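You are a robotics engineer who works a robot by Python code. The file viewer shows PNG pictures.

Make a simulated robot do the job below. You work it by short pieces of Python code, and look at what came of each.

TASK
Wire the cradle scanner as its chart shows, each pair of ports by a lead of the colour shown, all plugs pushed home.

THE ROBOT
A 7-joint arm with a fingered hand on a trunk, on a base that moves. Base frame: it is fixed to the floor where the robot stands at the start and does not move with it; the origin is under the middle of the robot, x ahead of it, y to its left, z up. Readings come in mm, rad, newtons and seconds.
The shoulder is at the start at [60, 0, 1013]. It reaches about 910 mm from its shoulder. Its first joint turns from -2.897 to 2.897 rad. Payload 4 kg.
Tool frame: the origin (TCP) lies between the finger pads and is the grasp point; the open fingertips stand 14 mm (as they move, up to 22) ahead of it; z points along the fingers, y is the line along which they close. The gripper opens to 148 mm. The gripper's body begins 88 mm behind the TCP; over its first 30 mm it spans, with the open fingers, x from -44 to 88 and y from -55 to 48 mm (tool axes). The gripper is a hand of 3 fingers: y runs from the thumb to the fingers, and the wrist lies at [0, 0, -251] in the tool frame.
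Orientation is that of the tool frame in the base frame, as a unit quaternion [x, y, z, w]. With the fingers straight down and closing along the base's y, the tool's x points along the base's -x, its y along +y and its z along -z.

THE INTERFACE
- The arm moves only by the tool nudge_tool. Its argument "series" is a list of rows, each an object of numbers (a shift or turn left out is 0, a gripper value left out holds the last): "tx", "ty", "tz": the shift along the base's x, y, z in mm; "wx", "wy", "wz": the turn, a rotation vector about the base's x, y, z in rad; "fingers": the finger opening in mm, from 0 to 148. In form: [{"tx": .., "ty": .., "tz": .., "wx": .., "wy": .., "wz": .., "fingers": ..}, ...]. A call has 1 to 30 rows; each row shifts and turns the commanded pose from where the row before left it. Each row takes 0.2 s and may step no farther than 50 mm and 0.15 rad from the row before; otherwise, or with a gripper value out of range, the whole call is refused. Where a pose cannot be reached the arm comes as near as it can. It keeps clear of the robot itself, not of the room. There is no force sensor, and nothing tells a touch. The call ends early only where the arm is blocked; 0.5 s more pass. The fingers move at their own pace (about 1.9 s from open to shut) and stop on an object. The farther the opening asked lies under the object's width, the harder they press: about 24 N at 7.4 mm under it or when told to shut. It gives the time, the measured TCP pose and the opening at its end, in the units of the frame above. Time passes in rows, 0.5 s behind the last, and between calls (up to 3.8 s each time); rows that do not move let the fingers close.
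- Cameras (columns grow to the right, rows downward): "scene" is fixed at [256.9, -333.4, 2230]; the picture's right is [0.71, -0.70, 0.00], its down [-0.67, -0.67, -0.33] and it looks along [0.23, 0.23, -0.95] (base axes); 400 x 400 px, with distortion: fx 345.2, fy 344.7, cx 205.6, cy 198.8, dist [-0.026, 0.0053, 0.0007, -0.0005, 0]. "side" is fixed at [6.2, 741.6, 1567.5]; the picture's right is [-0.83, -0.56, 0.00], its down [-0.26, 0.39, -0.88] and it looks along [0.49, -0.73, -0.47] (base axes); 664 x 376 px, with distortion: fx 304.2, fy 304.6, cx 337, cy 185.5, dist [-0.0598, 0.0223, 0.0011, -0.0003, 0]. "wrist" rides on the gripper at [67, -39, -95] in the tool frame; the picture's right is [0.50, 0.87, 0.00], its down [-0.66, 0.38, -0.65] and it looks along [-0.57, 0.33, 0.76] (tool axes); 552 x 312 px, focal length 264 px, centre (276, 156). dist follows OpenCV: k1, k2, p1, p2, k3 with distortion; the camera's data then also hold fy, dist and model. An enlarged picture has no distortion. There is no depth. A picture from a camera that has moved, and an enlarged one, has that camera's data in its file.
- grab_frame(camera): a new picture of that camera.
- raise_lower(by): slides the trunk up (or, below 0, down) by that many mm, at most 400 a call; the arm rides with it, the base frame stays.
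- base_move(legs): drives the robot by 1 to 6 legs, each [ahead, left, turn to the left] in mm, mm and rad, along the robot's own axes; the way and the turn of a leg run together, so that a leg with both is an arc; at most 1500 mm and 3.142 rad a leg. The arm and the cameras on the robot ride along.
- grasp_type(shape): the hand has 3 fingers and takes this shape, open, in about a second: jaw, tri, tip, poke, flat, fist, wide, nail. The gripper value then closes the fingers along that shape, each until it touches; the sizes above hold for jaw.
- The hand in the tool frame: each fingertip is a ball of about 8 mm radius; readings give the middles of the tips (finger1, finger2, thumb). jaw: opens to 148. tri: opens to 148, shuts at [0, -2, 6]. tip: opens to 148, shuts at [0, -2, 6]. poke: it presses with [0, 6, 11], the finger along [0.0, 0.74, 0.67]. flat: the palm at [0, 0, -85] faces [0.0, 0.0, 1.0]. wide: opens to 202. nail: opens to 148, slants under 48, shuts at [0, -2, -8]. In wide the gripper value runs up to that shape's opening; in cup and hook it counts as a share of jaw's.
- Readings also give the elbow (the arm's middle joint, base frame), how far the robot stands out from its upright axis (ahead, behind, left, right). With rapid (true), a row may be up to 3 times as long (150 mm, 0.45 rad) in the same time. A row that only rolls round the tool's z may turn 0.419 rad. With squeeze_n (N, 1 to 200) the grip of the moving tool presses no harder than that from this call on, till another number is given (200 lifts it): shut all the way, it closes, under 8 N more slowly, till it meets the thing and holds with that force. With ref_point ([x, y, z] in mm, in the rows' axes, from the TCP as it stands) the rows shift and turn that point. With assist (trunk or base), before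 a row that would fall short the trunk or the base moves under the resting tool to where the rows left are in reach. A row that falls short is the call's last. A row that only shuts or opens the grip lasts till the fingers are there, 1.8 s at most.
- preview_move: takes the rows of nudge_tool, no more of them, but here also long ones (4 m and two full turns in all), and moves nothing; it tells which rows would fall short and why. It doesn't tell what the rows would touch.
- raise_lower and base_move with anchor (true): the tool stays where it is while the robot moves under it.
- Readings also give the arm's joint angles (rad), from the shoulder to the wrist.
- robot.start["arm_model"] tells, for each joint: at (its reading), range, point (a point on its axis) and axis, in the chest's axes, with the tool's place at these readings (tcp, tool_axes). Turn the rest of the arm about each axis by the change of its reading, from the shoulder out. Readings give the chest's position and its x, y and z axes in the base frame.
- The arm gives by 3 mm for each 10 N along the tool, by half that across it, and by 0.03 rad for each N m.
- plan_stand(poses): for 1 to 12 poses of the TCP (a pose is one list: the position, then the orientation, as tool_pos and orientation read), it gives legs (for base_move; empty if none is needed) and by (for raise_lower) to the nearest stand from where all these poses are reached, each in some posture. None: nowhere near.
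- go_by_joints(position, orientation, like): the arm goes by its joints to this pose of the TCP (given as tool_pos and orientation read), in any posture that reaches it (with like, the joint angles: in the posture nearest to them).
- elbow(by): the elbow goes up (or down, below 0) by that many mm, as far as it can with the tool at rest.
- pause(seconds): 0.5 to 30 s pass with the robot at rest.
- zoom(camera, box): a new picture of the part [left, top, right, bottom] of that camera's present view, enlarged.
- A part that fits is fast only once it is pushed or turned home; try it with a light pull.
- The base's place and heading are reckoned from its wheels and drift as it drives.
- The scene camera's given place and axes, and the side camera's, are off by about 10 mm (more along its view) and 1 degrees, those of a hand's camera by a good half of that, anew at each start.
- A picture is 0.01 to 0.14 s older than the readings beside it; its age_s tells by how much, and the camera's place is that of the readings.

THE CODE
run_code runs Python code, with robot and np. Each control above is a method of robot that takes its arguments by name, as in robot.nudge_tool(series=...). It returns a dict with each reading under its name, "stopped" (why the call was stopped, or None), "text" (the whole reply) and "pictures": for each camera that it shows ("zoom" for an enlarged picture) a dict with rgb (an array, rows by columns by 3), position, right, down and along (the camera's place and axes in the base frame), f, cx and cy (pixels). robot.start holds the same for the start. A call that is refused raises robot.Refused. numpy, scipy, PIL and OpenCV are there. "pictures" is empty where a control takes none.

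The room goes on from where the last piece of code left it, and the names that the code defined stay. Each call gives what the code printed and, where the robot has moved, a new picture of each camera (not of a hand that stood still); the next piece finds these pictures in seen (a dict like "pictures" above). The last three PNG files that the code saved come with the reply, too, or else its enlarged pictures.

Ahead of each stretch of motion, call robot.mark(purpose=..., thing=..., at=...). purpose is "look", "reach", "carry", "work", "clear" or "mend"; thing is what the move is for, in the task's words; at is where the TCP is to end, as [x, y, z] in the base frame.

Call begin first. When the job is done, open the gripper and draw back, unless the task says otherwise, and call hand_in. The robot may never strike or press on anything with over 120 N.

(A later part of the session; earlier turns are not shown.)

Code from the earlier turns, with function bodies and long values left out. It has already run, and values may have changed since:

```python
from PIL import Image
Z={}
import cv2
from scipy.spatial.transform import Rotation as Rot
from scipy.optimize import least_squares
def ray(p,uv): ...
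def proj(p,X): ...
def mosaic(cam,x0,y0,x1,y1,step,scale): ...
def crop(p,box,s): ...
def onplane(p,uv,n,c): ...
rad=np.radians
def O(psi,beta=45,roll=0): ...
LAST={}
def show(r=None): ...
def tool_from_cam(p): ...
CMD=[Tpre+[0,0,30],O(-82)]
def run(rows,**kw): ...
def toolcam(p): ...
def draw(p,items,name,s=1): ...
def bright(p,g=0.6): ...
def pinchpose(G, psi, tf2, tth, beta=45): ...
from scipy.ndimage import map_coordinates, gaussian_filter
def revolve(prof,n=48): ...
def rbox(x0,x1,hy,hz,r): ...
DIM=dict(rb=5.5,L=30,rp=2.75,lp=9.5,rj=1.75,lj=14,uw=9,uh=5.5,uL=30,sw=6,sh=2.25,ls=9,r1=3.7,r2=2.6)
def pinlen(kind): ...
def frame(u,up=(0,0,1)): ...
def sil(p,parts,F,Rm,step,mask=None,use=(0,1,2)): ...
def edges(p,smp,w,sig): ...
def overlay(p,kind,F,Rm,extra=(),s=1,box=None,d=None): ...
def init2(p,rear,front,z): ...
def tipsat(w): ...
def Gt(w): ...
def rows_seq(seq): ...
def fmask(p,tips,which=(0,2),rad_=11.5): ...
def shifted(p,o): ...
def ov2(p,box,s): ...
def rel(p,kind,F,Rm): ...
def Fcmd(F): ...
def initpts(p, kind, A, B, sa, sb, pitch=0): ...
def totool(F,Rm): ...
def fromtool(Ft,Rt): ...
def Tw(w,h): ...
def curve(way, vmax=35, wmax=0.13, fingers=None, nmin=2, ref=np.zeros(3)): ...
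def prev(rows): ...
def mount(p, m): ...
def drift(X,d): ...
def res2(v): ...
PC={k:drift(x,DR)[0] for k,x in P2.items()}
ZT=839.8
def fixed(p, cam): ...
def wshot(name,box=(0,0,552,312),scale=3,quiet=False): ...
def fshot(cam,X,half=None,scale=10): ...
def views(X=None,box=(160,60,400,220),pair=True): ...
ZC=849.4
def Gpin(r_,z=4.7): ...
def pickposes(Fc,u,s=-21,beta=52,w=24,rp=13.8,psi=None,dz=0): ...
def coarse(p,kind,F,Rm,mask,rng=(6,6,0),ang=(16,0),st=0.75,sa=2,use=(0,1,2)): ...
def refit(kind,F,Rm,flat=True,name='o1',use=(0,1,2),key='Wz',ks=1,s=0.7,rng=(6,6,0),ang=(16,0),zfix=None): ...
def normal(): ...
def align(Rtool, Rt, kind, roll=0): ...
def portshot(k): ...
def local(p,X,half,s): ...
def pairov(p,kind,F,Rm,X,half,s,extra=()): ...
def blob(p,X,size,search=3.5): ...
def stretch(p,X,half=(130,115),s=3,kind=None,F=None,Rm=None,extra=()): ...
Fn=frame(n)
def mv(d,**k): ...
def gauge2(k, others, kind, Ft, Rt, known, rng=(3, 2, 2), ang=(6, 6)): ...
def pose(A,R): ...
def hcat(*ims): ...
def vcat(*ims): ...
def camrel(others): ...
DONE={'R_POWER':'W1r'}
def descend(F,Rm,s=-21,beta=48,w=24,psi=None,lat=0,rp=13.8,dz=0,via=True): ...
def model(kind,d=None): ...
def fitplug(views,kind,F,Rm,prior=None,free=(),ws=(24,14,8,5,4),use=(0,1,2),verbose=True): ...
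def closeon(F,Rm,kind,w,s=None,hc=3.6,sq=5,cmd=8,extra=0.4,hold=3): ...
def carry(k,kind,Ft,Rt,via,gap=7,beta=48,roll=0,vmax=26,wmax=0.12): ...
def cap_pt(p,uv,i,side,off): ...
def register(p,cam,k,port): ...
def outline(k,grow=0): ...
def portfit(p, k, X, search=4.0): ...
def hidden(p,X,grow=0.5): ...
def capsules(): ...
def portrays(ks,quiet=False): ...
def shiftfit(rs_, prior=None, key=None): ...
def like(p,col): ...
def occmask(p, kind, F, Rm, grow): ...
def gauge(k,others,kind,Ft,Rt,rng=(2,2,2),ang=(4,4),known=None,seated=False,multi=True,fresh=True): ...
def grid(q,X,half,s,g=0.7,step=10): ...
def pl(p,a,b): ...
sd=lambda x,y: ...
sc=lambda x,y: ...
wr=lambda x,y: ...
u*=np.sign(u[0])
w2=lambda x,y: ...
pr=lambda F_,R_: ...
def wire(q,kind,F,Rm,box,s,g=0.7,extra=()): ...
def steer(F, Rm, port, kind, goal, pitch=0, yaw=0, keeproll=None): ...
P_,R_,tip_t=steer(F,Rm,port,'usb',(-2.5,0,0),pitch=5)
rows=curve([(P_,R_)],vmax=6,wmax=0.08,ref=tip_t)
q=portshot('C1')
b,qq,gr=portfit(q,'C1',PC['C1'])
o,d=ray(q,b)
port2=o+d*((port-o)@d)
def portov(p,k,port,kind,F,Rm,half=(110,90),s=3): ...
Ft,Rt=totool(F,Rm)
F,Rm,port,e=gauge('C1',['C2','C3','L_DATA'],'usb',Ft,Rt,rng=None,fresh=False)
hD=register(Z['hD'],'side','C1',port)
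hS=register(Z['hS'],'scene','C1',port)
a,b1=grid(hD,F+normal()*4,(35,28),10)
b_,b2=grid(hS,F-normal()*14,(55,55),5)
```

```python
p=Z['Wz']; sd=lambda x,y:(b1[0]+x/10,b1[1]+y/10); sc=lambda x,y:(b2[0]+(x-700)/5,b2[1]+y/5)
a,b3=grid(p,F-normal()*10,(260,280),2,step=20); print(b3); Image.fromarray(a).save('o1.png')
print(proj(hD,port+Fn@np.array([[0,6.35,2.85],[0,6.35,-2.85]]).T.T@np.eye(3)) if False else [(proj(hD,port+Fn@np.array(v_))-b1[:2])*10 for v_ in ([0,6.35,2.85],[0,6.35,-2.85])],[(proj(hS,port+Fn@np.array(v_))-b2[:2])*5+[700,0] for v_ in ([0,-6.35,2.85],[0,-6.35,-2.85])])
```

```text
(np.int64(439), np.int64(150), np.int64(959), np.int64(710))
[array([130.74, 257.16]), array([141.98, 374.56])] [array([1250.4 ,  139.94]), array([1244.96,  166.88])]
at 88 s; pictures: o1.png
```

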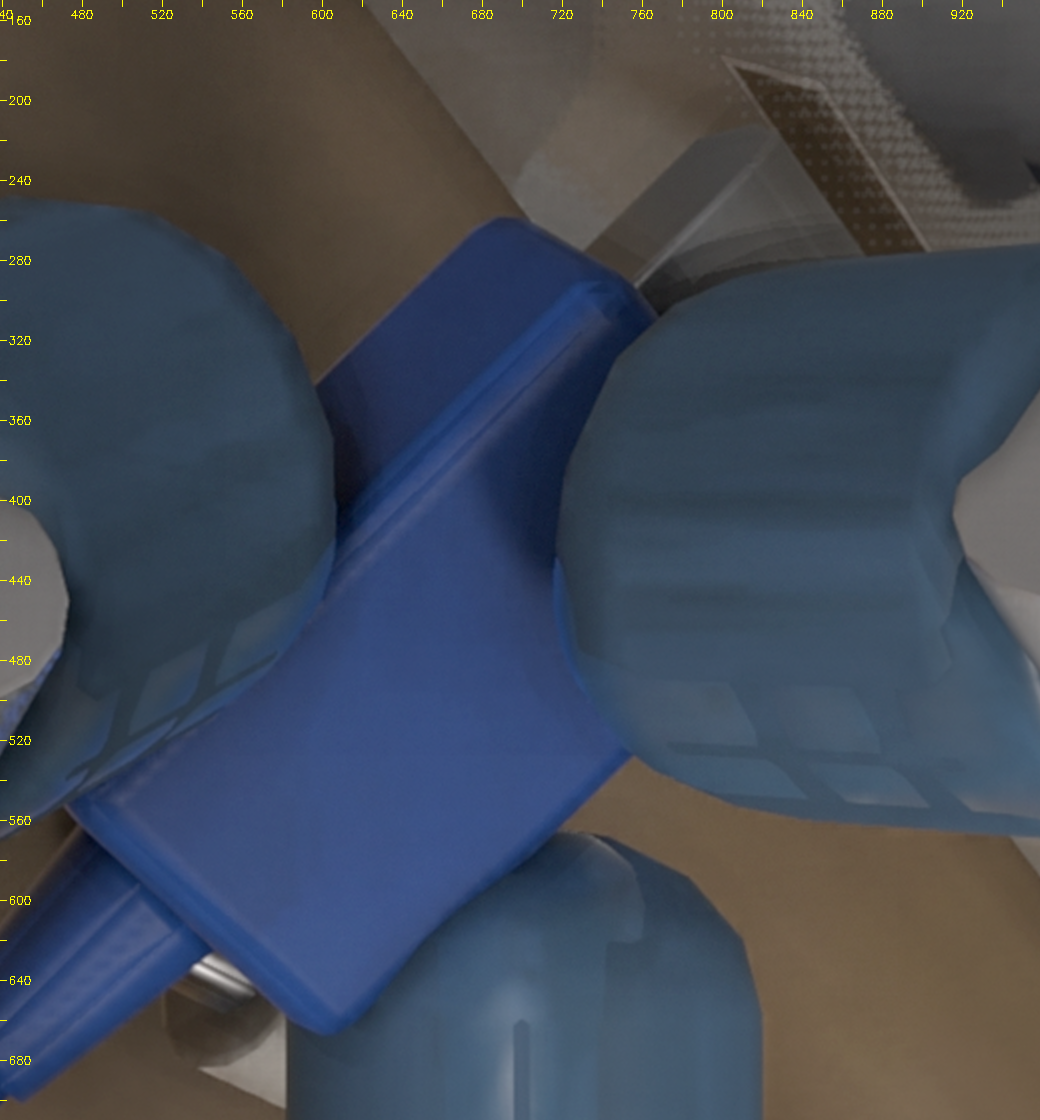

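```python
w3=lambda x,y:(b3[0]+x/2,b3[1]+y/2)
def ptfit(obs,F,Rm,d0,sig,verbose=True):
    # obs: (picture, pixel, function of the sizes giving the point in plug axes, weight per mm)
    ks=list(d0)
    def un(x): return F+x[:3],Rm@Rot.from_rotvec(x[3:6]/20).as_matrix(),{k:d0[k]+x[6+i] for i,k in enumerate(ks)}
    def f(x):
        F_,R_,d=un(x); r=[]
        for q,uv,g,w in obs:
            X=F_+R_@np.array(g(d),float); r.append((proj(q,X)-uv)*np.linalg.norm(X-q['position'])/q['f']*w)
        return np.concatenate(r+[x[6:]/np.array([sig[k] for k in ks]),x[3:6]*0.3])
    so=least_squares(f,np.zeros(6+len(ks)),loss='soft_l1'); 
    if verbose: print(np.round(so.fun[:2*len(obs)].reshape(-1,2)/np.array([o[3] for o in obs])[:,None],1).tolist())
    return un(so.x)
c_=0.45
obs=[(p,w3(500,216),lambda d:(-c_,d['w']-c_,-d['h']+c_),3),(p,w3(597,290),lambda d:(-c_,d['w']-c_,d['h']-c_),3),(p,w3(332,1032),lambda d:(-d['L']+c_,-d['w']+c_,d['h']-c_),3),(p,w3(75,806),lambda d:(-d['L']+c_,d['w']-c_,d['h']-c_),2),
 (p,w3(757,165),lambda d:(d['ls']-1.7,d['sw'],d['sh']),3),(p,w3(697,140),lambda d:(d['ls']-1.7,d['sw'],-d['sh']),3),(p,w3(637,288),lambda d:(0,d['sw'],d['sh']),3),
 (hD,sd(310,335),lambda d:(-c_,d['w']-c_,d['h']-c_),2.5),(hD,sd(310,532),lambda d:(-c_,d['w']-c_,-d['h']+c_),2.5),(hD,sd(176,303),lambda d:(d['ls'],d['sw']-.7,0),1.5),
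 (hS,sc(1143,222),lambda d:(-c_,-d['w']+c_,d['h']-c_),2.5),(hS,sc(1156,265),lambda d:(-c_,-d['w']+c_,-d['h']+c_),2.5),(hS,sc(908,450),lambda d:(-d['L']+c_,-d['w']+c_,d['h']-c_),2.5),(hS,sc(1203,143),lambda d:(d['ls'],-d['sw']+.7,0),1.5)]
R0_=Fn@Rot.from_euler('zy',[0,-8],degrees=True).as_matrix(); F0=port+Fn@np.array([-2.6,1.3,2.3])-R0_[:,0]*8.8
F,Rm,d=ptfit(obs,F0,R0_,dict(w=8.5,h=6,L=30,ls=9,sw=6,sh=2.25),dict(w=1,h=.7,L=.5,ls=.4,sw=.2,sh=.3))
print({k:round(v_,2) for k,v_ in d.items()}); print('tip',(F+Rm[:,0]*d['ls']-port)@Fn,np.degrees(Rm[:,0]@Fn)[1:],np.degrees(Rm[:,1]@Fn[:,2])); print(rel(p,'usb',F,Rm))
```

```text
[[-0.1, 0.0], [0.7, -0.0], [-0.6, 0.2], [-0.1, -0.0], [-0.2, -0.0], [-0.0, -0.2], [-0.8, 0.3], [-0.3, -0.0], [-0.0, -0.1], [0.3, -0.3], [0.3, -0.2], [0.1, -0.1], [0.3, -0.1], [0.5, 0.2]]
{'w': np.float64(8.26), 'h': np.float64(5.75), 'L': np.float64(28.96), 'ls': np.float64(9.02), 'sw': np.float64(5.9), 'sh': np.float64(2.35)}
tip [-2.76  1.02  2.34] [-0.78  8.47] -4.444990566027261
[[ -3.49  -0.13  15.44]
 [-21.45 -15.44   4.81]
 [-18.84  13.07   2.61]]
at 88 s; pictures: none, as the robot has not moved
```

```python
DIM.update(uw=8.3,uh=5.8,ur=1.5,sw=6,sh=2.3,uL=29.4,ls=9.0)
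Ft,Rt=totool(F,Rm)
Rm_=Rm@Rot.from_rotvec([rad(1.2),0,0]).as_matrix()
P_,R_,tip_t=steer(F,Rm_,port,'usb',(-1.5,0,0),pitch=7)
robot.mark(purpose='work',thing='blue lead plug into port 1 of the controller',at=(P_-R_@tip_t+normal()*9).tolist())
rows=rows_seq([(P_-R_@tip_t,R_,None)])+[mv((0.8,0,0)),mv((1.5,0,0)),mv((1.5,0,0))]
run(rows); show()
def look(k,half=(150,120),s=2):
    views(X=PC[k]-normal()*15,pair=False); p=Z['Wz']
    a=stretch(p,PC[k]-normal()*5+look.off,half,s)
    b=grid(Z['hD'],PC[k]-normal()*10,(48,40),6)[0]; c=grid(Z['hS'],PC[k]-normal()*18,(50,50),4.8)[0]
    Image.fromarray(hcat(b,c)).save('o2.png'); Image.fromarray(hcat(a,crop(bright(p),(350,100,1050,800),480/700)['rgb'])).save('o1.png')
look.off=np.zeros(3); look('C1')
```

```text
cmd [741.51  -4.21 889.63] meas-cmd [-1.51  0.01  0.97] [ 0.13 -0.11 -0.03]
t 89.5 pos [740.0, -4.2, 890.6] w 17.8 tips [[8.1, 4.1, 2.8], [-16.4, 9.0, 6.7], [0.4, -17.8, 6.5]] q [-16.  45.  31.  63. -54.  59. 121.] elbow [354.9, -200.6, 1132.2] base [47.7, -281.6, -0.004] chest [52.1, -286.7, 913.4]
camTCP-cmd [-1.77 -0.3   0.63] [ 0.02  0.03 -0.14]
at 90 s; pictures: scene, wrist, side, o2.png, o1.png
```

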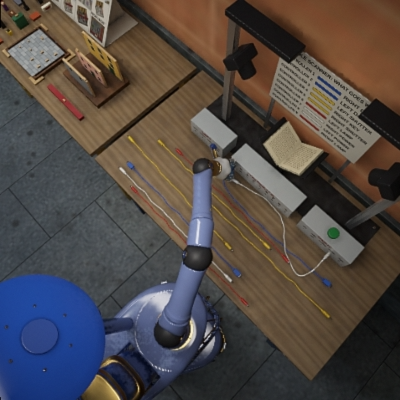

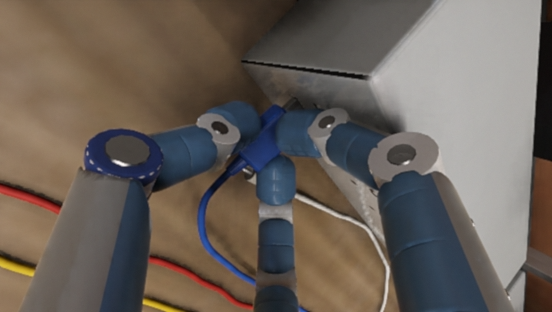

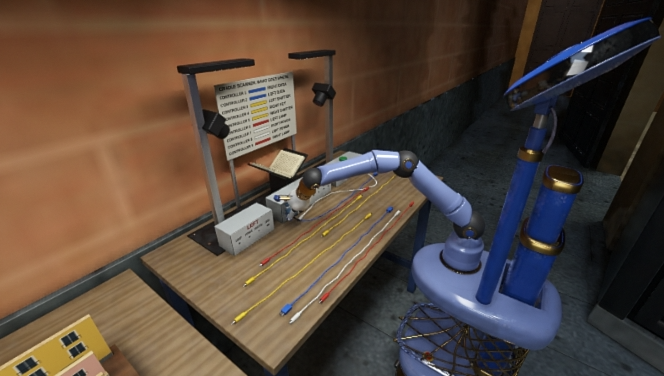

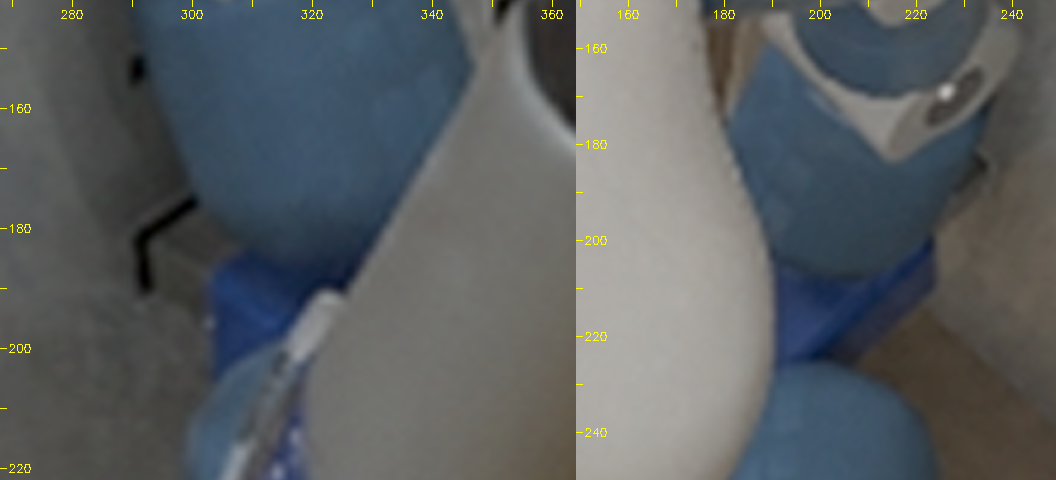

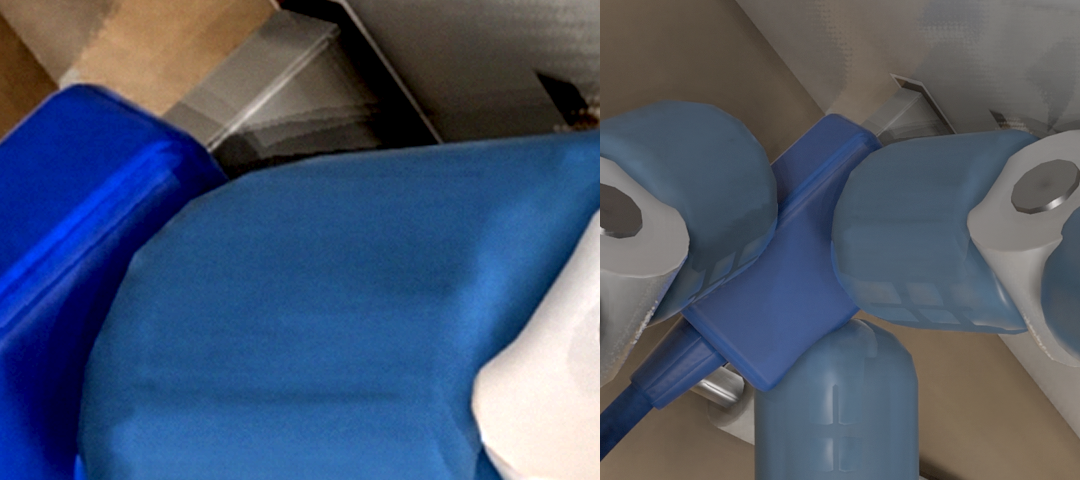

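```python
tp=np.array(LAST['fingertips']); G=tp[1:].mean(0); P0=CMD[0]+CMD[1]@G
er=np.array([.866,.5,0]); print('beta',np.degrees(np.arcsin((CMD[1]@er)[2])),'psi',np.degrees(np.arctan2(*(CMD[1]@er)[[1,0]])))
def tilt(R,deg): return Rot.from_rotvec(-Fn[:,1]*rad(deg)).as_matrix()@R
R0=CMD[1].copy()
st=[((0.3,0,0.8),0),((1.3,0,1.8),2),((2.8,0,2.6),6),((4.3,0,3.0),11),((5.8,0,3.2),16),((7.3,0,3.2),20),((8.6,0,3.2),22)]
seq=[(P0+Fn@np.array(a)-tilt(R0,b)@G,tilt(R0,b),None) for a,b in st]
robot.mark(purpose='work',thing='blue lead plug into port 1 of the controller',at=seq[-1][0].tolist())
rows=rows_seq(seq); prev(rows); run(rows,squeeze_n=13); show(); look('C1')
```

```text
beta 34.706717173015605 psi -4.336065277447937
preview: every row is in reach
fingertips at the last pose, as now bent (base frame): [[753.0, -4.0, 899.0], [744.0, -19.0, 883.0], [748.0, 10.0, 883.0]]
cmd [745.86  -4.27 893.47] meas-cmd [-4.86  1.37 -0.67] [-0.01  0.26  0.08]
t 91.5 pos [741.0, -2.9, 892.8] w 16.3 tips [[-1.4, -0.8, -3.7], [-15.2, 7.7, 5.6], [0.0, -14.8, 4.8]] q [-26.  36.  15.  85. -82.  41. 159.] elbow [312.7, -182.7, 1162.8] base [47.7, -281.6, -0.004] chest [51.9, -285.1, 913.8]
camTCP-cmd [-4.79  2.97  0.5 ] [-0.1   0.44  0.08]
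at 92 s; pictures: scene, wrist, side, o2.png, o1.png
```

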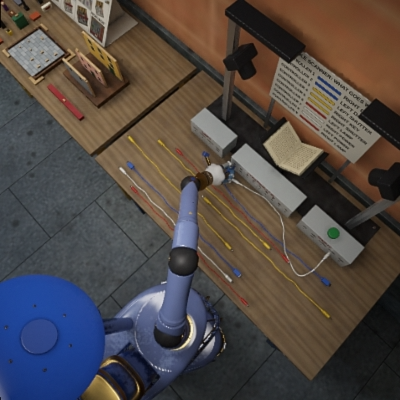

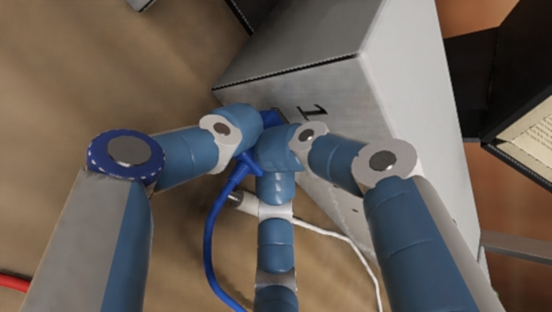

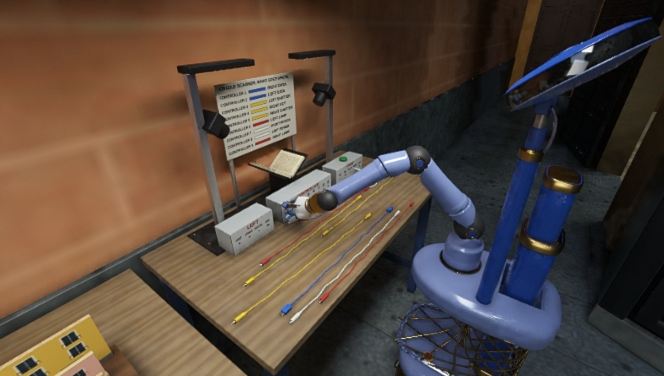

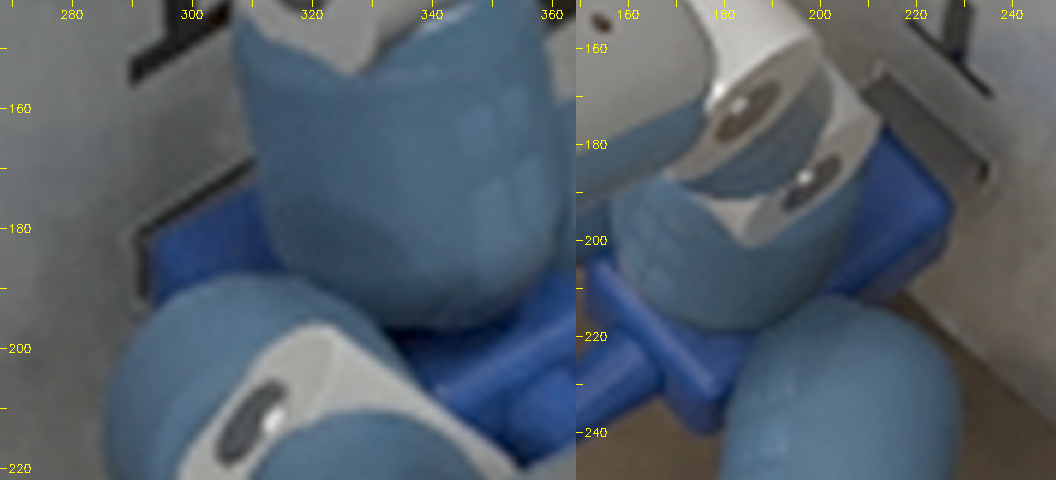

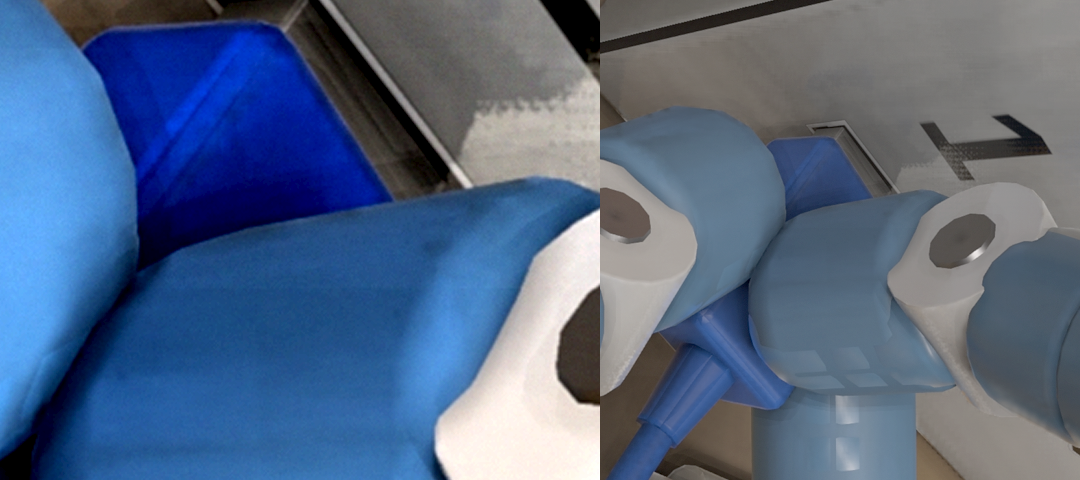

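```python
run([mv((1.5,-0.4,0)),mv((1.8,-0.4,0)),mv((1.8,0,0)),mv((1.4,0,0))],squeeze_n=16); show(); look('C1')
```

```text
cmd [752.35  -5.17 893.47] meas-cmd [-6.05  2.57  1.43] [-0.03  0.41  0.31]
t 92.7 pos [746.3, -2.6, 894.9] w 16.2 tips [[-1.7, -2.2, -4.2], [-15.2, 7.7, 5.6], [0.0, -14.8, 4.8]] q [-26.  37.  15.  84. -81.  41. 158.] elbow [314.5, -181.1, 1164.4] base [47.7, -281.6, -0.004] chest [51.4, -285.3, 913.8]
camTCP-cmd [-6.22  2.53  1.17] [0.01 0.42 0.19]
at 93 s; pictures: scene, wrist, side, o2.png, o1.png
```

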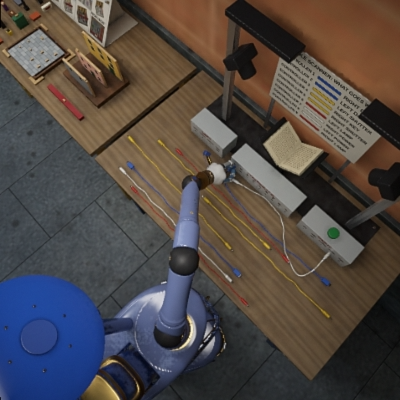

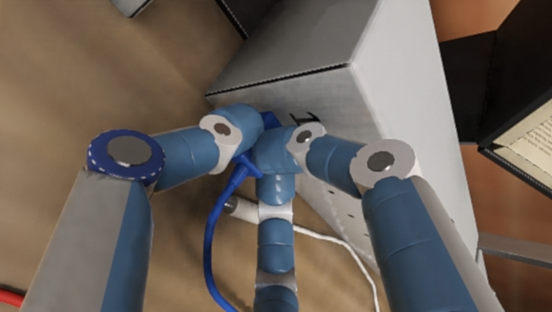

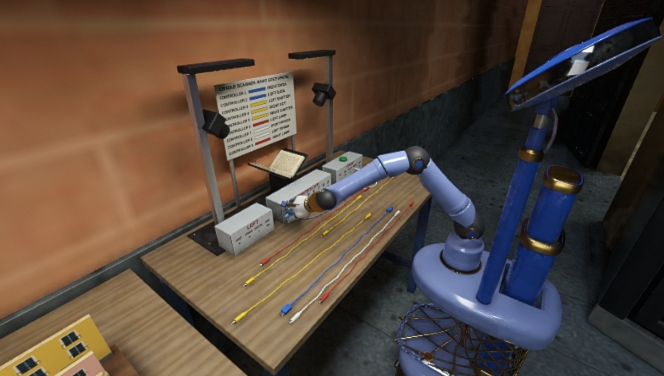

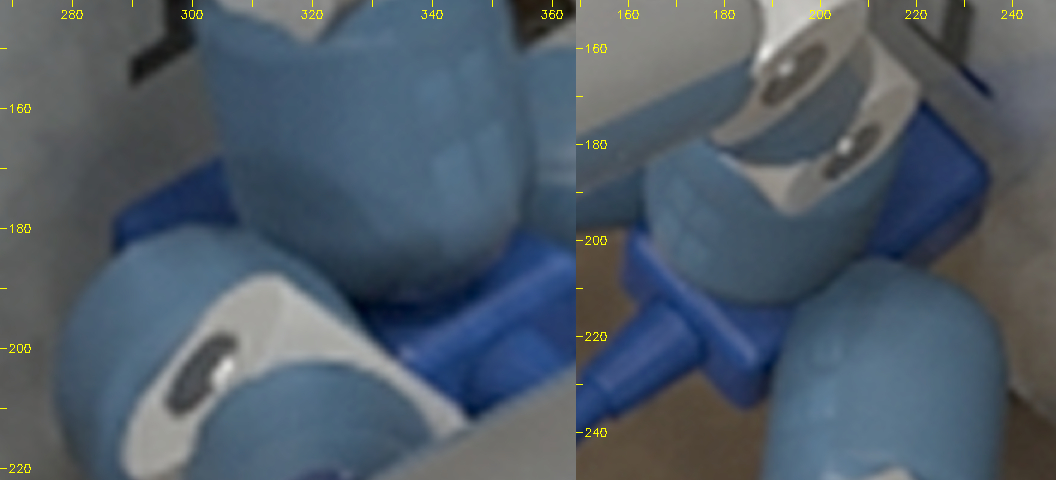

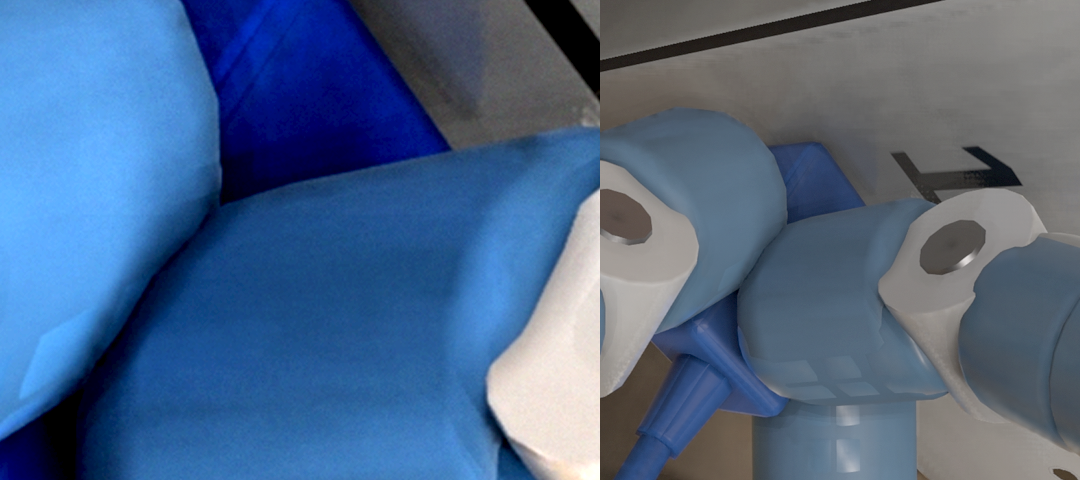

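```python
def track(A,B,X,half=10,col=None,search=14):
    # shift (mm along the port axis, and px) of the patch at point X from picture A to B of a fixed camera
    c=np.round(proj(A,X)).astype(int); off=np.array([B['cx']-A['cx'],B['cy']-A['cy']])
    f=(lambda q:np.clip(like(q,col),-.2,1).astype(np.float32)) if col else (lambda q:gaussian_filter(np.log(q['rgb'].astype(np.float32).mean(-1)+8),1))
    a=f(A)[c[1]-half:c[1]+half+1,c[0]-half:c[0]+half+1]; c2=np.round(c+off).astype(int)
    b=f(B)[c2[1]-half-search:c2[1]+half+search+1,c2[0]-half-search:c2[0]+half+search+1]
    s=cv2.resize(cv2.matchTemplate(b,a,cv2.TM_CCOEFF_NORMED),None,fx=8,fy=8,interpolation=cv2.INTER_CUBIC); y,x=np.unravel_index(s.argmax(),s.shape)
    d=(np.array([x,y])+0.5)/8-0.5-search+(c2-c-off); ax=proj(A,X+normal())-proj(A,X)
    return round(float(d@ax/(ax@ax)),2),d.round(1),round(float(s.max()),2)
A0=Z['hS']; Xc=onplane(A0,(234,187),(0,0,1),884)
run([mv((1.3,0,0)),mv((1.2,0,0))]); show(); look('C1'); print(track(A0,Z['hS'],Xc,col='B'))
```

```text
cmd [754.85  -5.21 893.47] meas-cmd [-7.35  2.71  1.83] [-0.03  0.41  0.31]
t 93.5 pos [747.5, -2.5, 895.3] w 17.1 tips [[-3.0, -2.4, -4.0], [-15.2, 7.7, 5.6], [0.0, -14.8, 4.8]] q [-25.  37.  15.  84. -81.  41. 158.] elbow [314.5, -181.1, 1164.4] base [47.7, -281.6, -0.004] chest [51.7, -284.9, 913.3]
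camTCP-cmd [-7.15  2.52  1.68] [-0.08  0.42  0.17]
(0.56, array([ 1.2, -0.6]), 1.0)
at 94 s; pictures: scene, wrist, side, o2.png, o1.png
```

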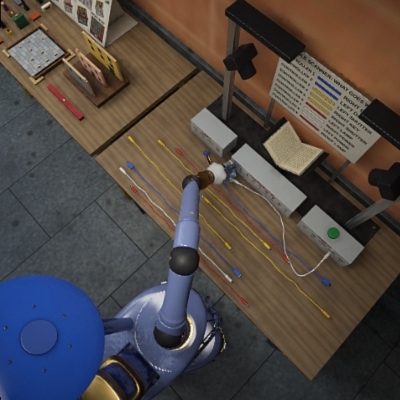

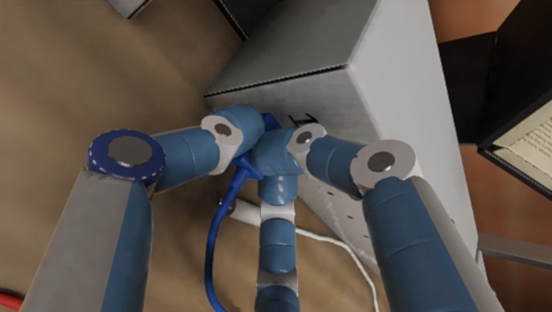

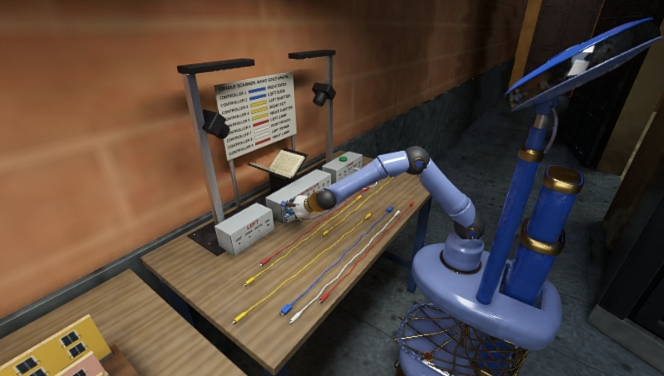

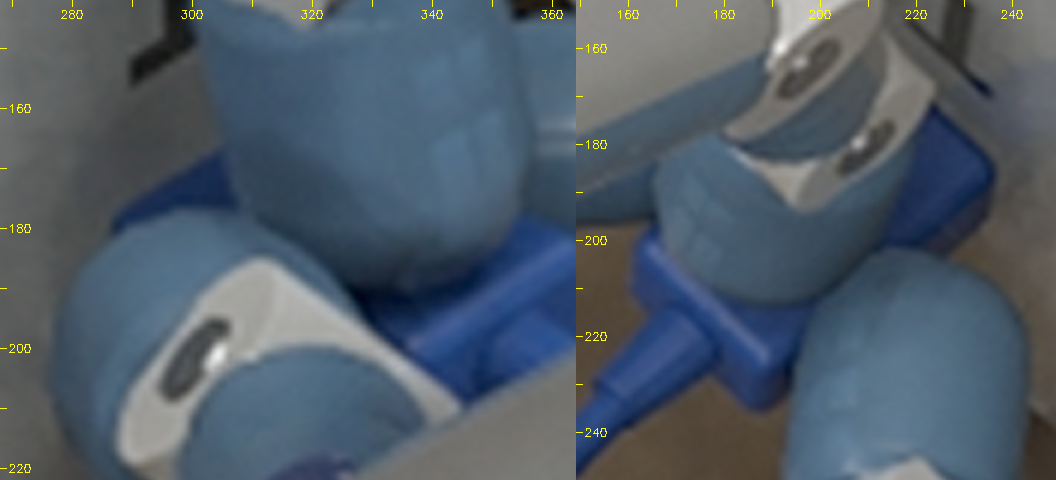

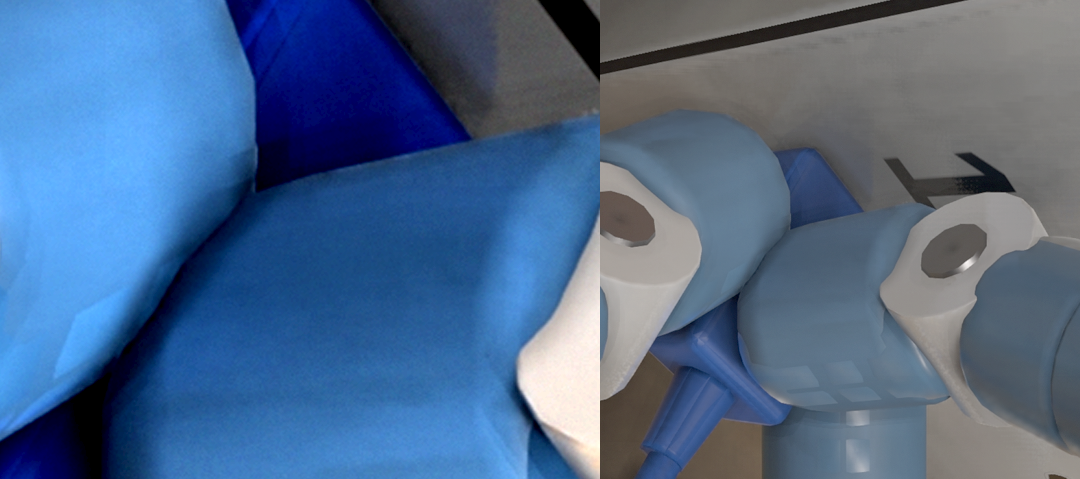

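```python
hS=register(Z['hS'],'scene','C1',port); print('corner',(onplane(hS,(236.9,187),(0,0,1),port[2]+5.3)-port)@Fn)
A0=Z['hS']
robot.mark(purpose='work',thing='light pull on the blue plug in port 1',at=(CMD[0]-normal()*8.5).tolist())
run([mv((-3,0.8,0.3)),mv((-3,0.8,0.3)),mv((-2.5,0,0))]); show(); look('C1'); print(track(A0,Z['hS'],Xc,col='B'))
def table(x0=110,y0=110,x1=350,y1=350,s=5):
    q=fixed(mosaic('scene',x0,y0,x1,y1,(80,80),s),'scene'); Z['T']=q; Image.fromarray(bright(q,0.8)['rgb']).save('o3.png'); return q
table()
```

```text
corner [-1.41 -9.08  5.3 ]
cmd [746.37  -3.48 894.07] meas-cmd [ 0.73  0.08 -0.17] [-0.03 -0.03 -0.02]
t 94.8 pos [747.1, -3.4, 893.9] w 15.2 tips [[-2.2, -0.8, -3.1], [-14.2, 10.3, 5.9], [0.0, -14.8, 4.8]] q [-25.  37.  17.  85. -83.  42. 159.] elbow [313.5, -180.3, 1163.4] base [48.0, -281.6, -0.004] chest [54.3, -285.2, 912.8]
camTCP-cmd [-0.95  0.01 -0.5 ] [-0.11 -0.    0.01]
(0.32, array([ 0.7, -0.3]), 1.0)
at 95 s; pictures: scene, wrist, side, o2.png, o1.png, o3.png
```

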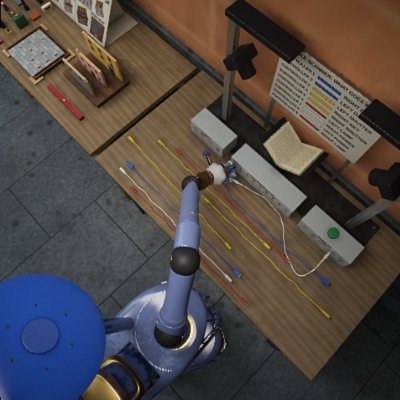

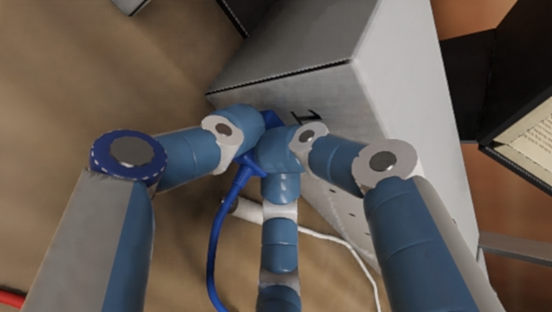

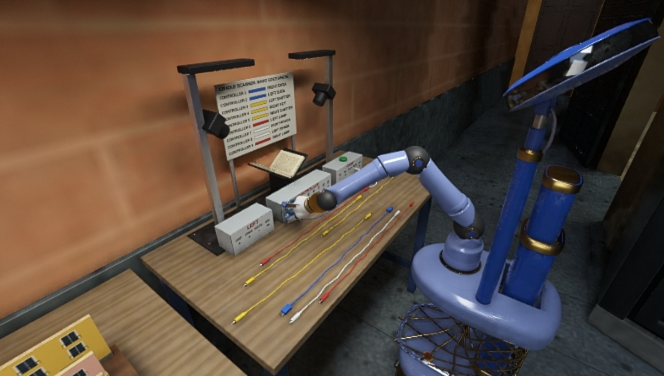

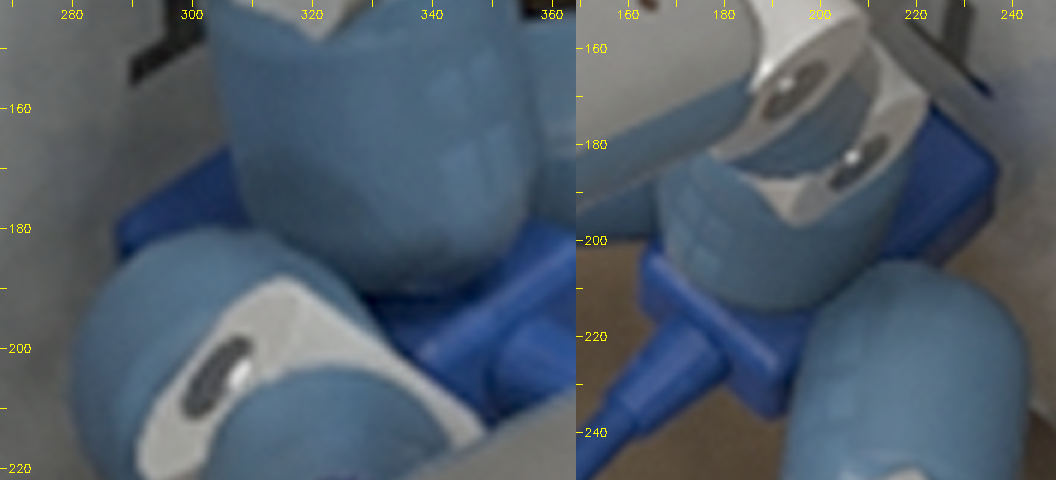

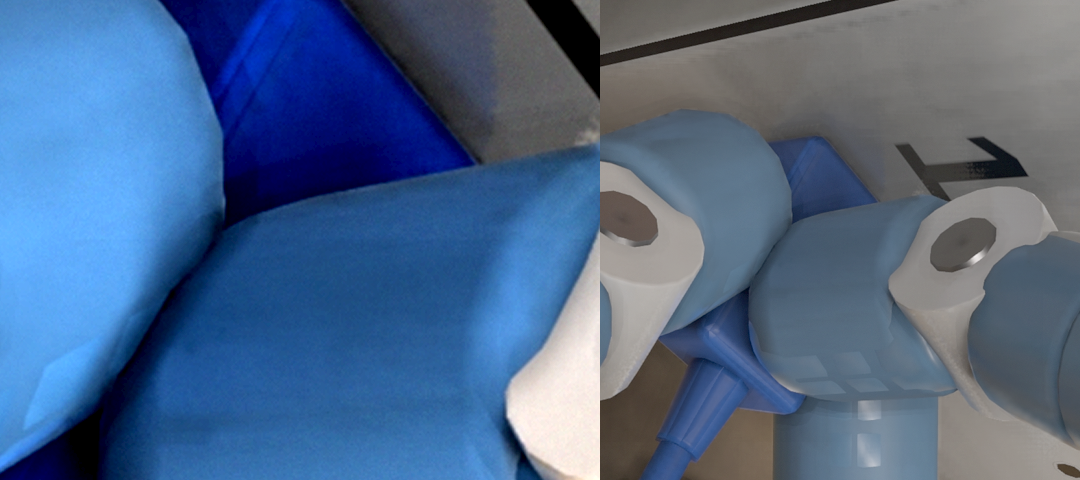

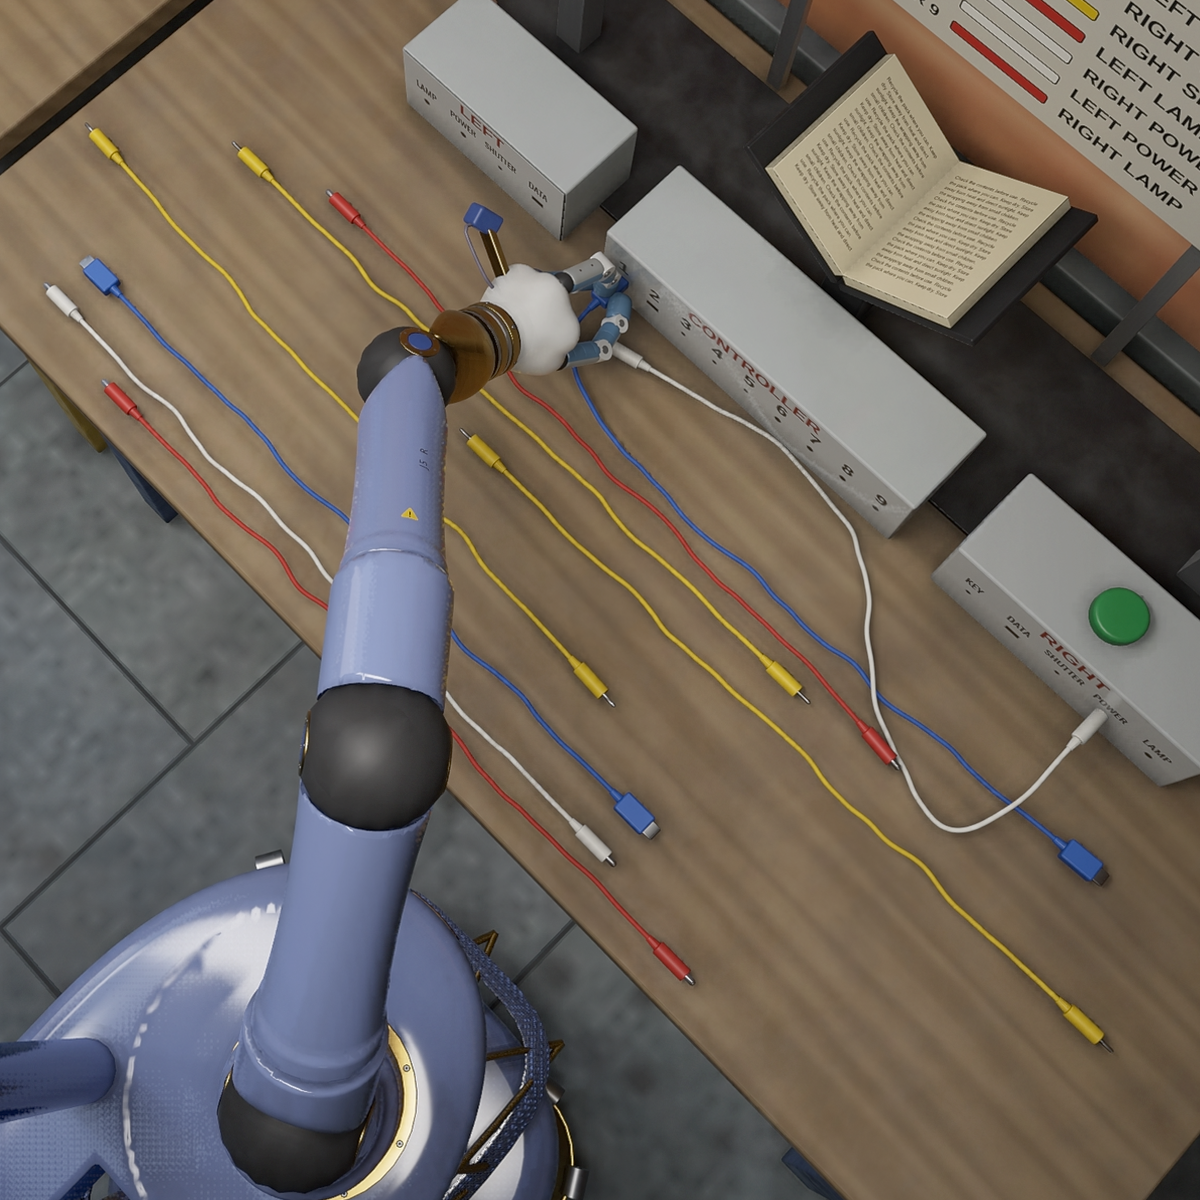

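```python
p=Z['Wz']; rs_=portrays(['C2','C3','C4','L_DATA']); sh,_=shiftfit(rs_,key='C1'); port=PC['C1']+sh; print(sh)
hD=register(Z['hD'],'side','C1',port); hS=register(Z['hS'],'scene','C1',port)
a,b1=grid(hD,port-normal()*14,(55,45),6); b_,b2=grid(hS,port-normal()*15,(45,45),6); c_im,b3=grid(p,port-normal()*14,(220,250),2,step=20); print(b1,b2,b3)
Image.fromarray(hcat(a,b_)).save('o2.png'); Image.fromarray(c_im).save('o1.png')
```

```text
C2 q 0.5 grow 0.0 on z [ 0.23 -7.99  0.  ] DROP
   C3 q 1.0 grow 0.03 on z [1.31 1.17 0.  ] 
   C4 q 1.0 grow 0.05 on z [1.46 0.73 0.  ] 
[0.84 2.17 0.65]
(np.int64(271), np.int64(146), np.int64(381), np.int64(236)) (np.int64(153), np.int64(154), np.int64(243), np.int64(244)) (np.int64(394), np.int64(243), np.int64(834), np.int64(743))
at 95 s; pictures: o2.png, o1.png
```

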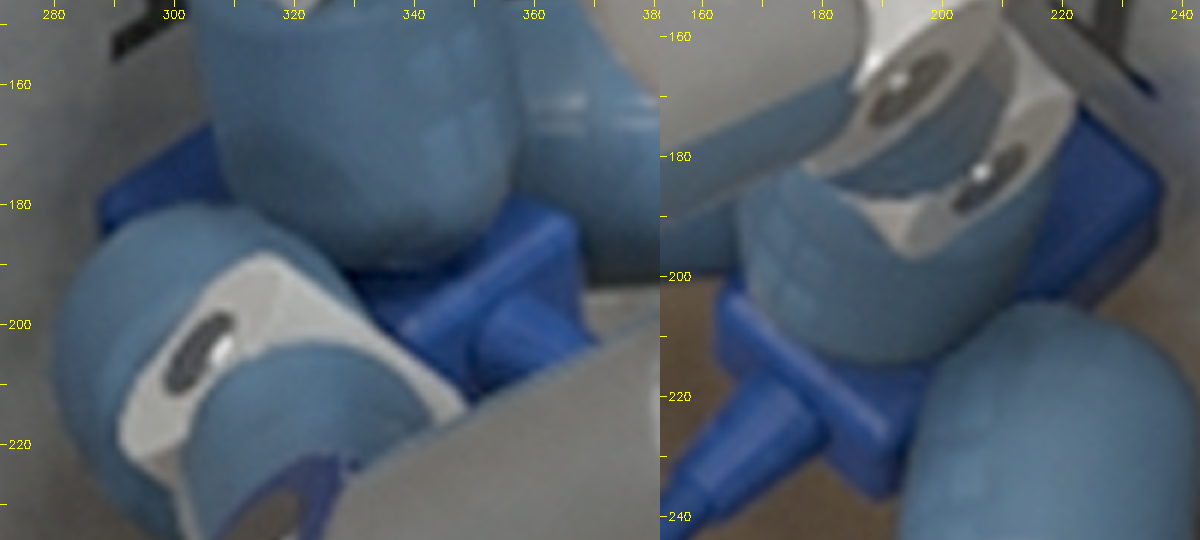

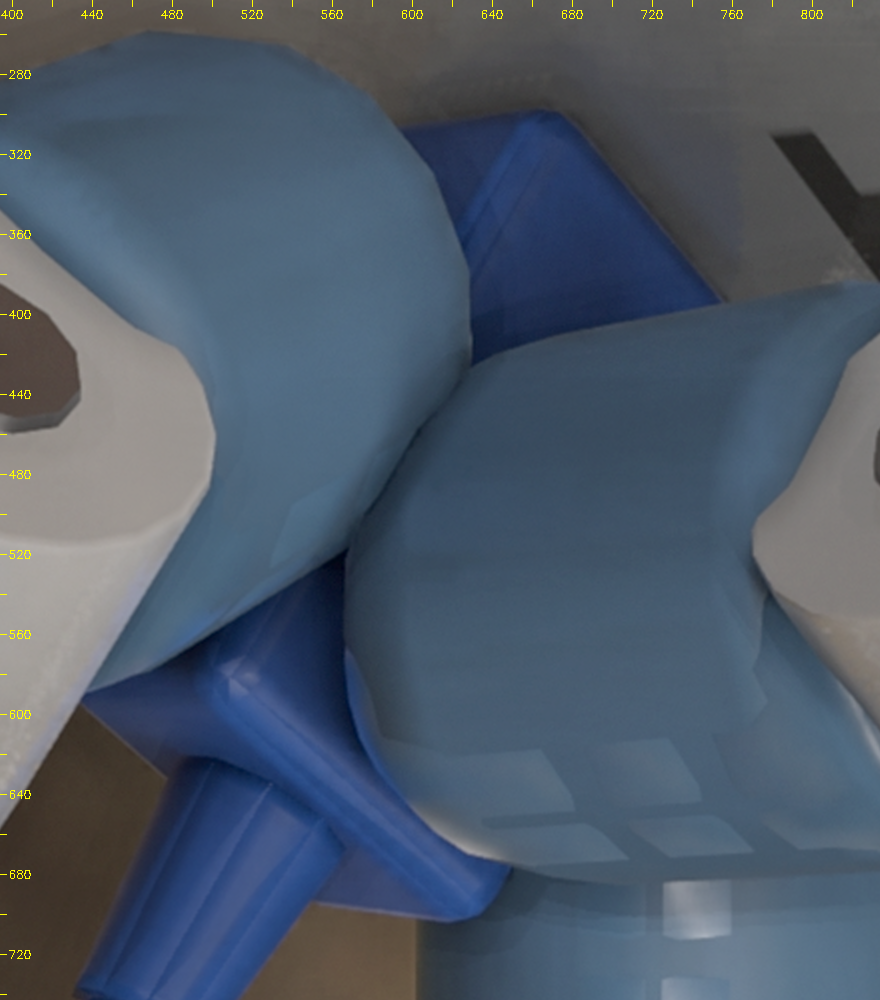

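```python
sd=lambda x,y:(b1[0]+x/6,b1[1]+y/6); sc=lambda x,y:(b2[0]+(x-660)/6,b2[1]+y/6); w3=lambda x,y:(b3[0]+x/2,b3[1]+y/2)
def cor(fr,lf,up,c_=0.6): return lambda d:((-c_ if fr else -d['L']+c_),lf*(d['w']-c_),up*(d['h']-c_))
obs=[(p,w3(548,115),cor(1,1,1),3),(p,w3(232,682),cor(0,1,1),3),(p,w3(468,912),cor(0,-1,1),3),
 (hD,sd(101,200),cor(1,1,1),2.5),(hD,sd(408,332),cor(0,1,1),2.5),(hD,sd(570,215),cor(0,-1,1),2.5),
 (hS,sc(1161,185),cor(1,-1,1),2.5),(hS,sc(885,440),cor(0,-1,1),2.5),(hS,sc(885,495),cor(0,-1,-1),2.5),(hS,sc(722,290),cor(0,1,1),2.5),(hS,sc(718,345),cor(0,1,-1),2.5)]
F,Rm,d=ptfit(obs,port-normal(),Fn.copy(),dict(w=8.3,h=5.8,L=29.5),dict(w=.7,h=.5,L=.5))
print({k:round(v_,2) for k,v_ in d.items()}); print('face',(F-port)@Fn,np.degrees(Rm[:,0]@Fn)[1:],np.degrees(Rm[:,1]@Fn[:,2])); print(rel(p,'usb',F,Rm))
```

```text
[[0.3, -0.0], [-0.2, 0.1], [0.5, 0.3], [-0.2, 0.1], [-0.4, -0.1], [-0.4, 0.4], [-0.1, 0.0], [0.2, -0.0], [-0.4, -0.0], [0.2, 0.2], [-0.1, 0.2]]
{'w': np.float64(8.59), 'h': np.float64(5.41), 'L': np.float64(29.06)}
face [-0.09 -0.18 -0.25] [ 0.1  -0.48] -0.7665633452603164
[[-22.38   0.23  12.56]
 [-18.94 -15.8    3.65]
 [-17.29  13.01   3.97]]
at 95 s; pictures: none, as the robot has not moved
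```

```python
DONE['C1']='B1l'; DIM.update(uw=8.5,uh=5.5,uL=29.6,ur=1.4); print(ZC,ZT,tipsat(26))
Fw=np.array([726.,-37,ZC]); uw=np.array([np.cos(rad(94)),np.sin(rad(94)),0])
Rh=O(62,48); Gh=Fw+uw*-24+[-10,0,30]; Th=Gh-Rh@Gt(26)
n=normal(); T0,R0=CMD[0].copy(),CMD[1].copy()
robot.mark(purpose='clear',thing='blue lead plug in port 1',at=(T0-n*12+[0,0,24]).tolist())
run([dict(fingers=27)])
robot.mark(purpose='reach',thing='white lead, free plug',at=Th.tolist())
rows=curve([(T0-n*8+[0,0,12],R0),(T0-n*22+[0,-10,28],O(12,53)),(Th+[0,8,26],O(50,49)),(Th,Rh)],vmax=22,wmax=0.13); prev(rows); print(len(rows))
run(rows); show(); wshot('Wz',(160,60,400,220),6)
F,Rm=refit('barrel',Fw,frame(uw),zfix=None)
```

```text
849.4 839.8 [[ 17.93  10.35   6.  ]
 [-17.93  10.35   6.  ]
 [  0.   -20.7    6.  ]]
cmd [746.37  -3.48 894.07] meas-cmd [-0.87  0.38  0.53] [0.02 0.01 0.13]
preview: every row is in reach
fingertips at the last pose, as now bent (base frame): [[726.0, -45.0, 901.0], [734.0, -69.0, 879.0], [701.0, -52.0, 880.0]]
11
cmd [718.83 -58.76 891.11] meas-cmd [-0.93 -1.34  0.49] [ 0.23 -0.1   0.05]
t 99.0 pos [717.9, -60.1, 891.6] w 27.8 tips [[18.0, 10.7, 5.5], [-19.1, 10.5, 5.9], [-0.3, -20.9, 5.3]] q [ 35.  64.  83.  83. -45.  42.  35.] elbow [379.9, -430.8, 1058.6] base [47.8, -281.6, -0.004] chest [53.9, -285.3, 912.7]
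camTCP-cmd [ 0.83 -0.31  1.2 ] [ 0.11 -0.25  0.03]
fit n 92 med 0.06 in 0.93 {}
F [724.65 -32.82 845.93] u [-0.2   0.98 -0.  ] psi 101.8
[[-11.    -1.48  58.32]
 [-39.06  -2.12  34.05]
 [-15.71  26.05  34.79]]
at 99 s; pictures: scene, wrist, side, o1.png
```

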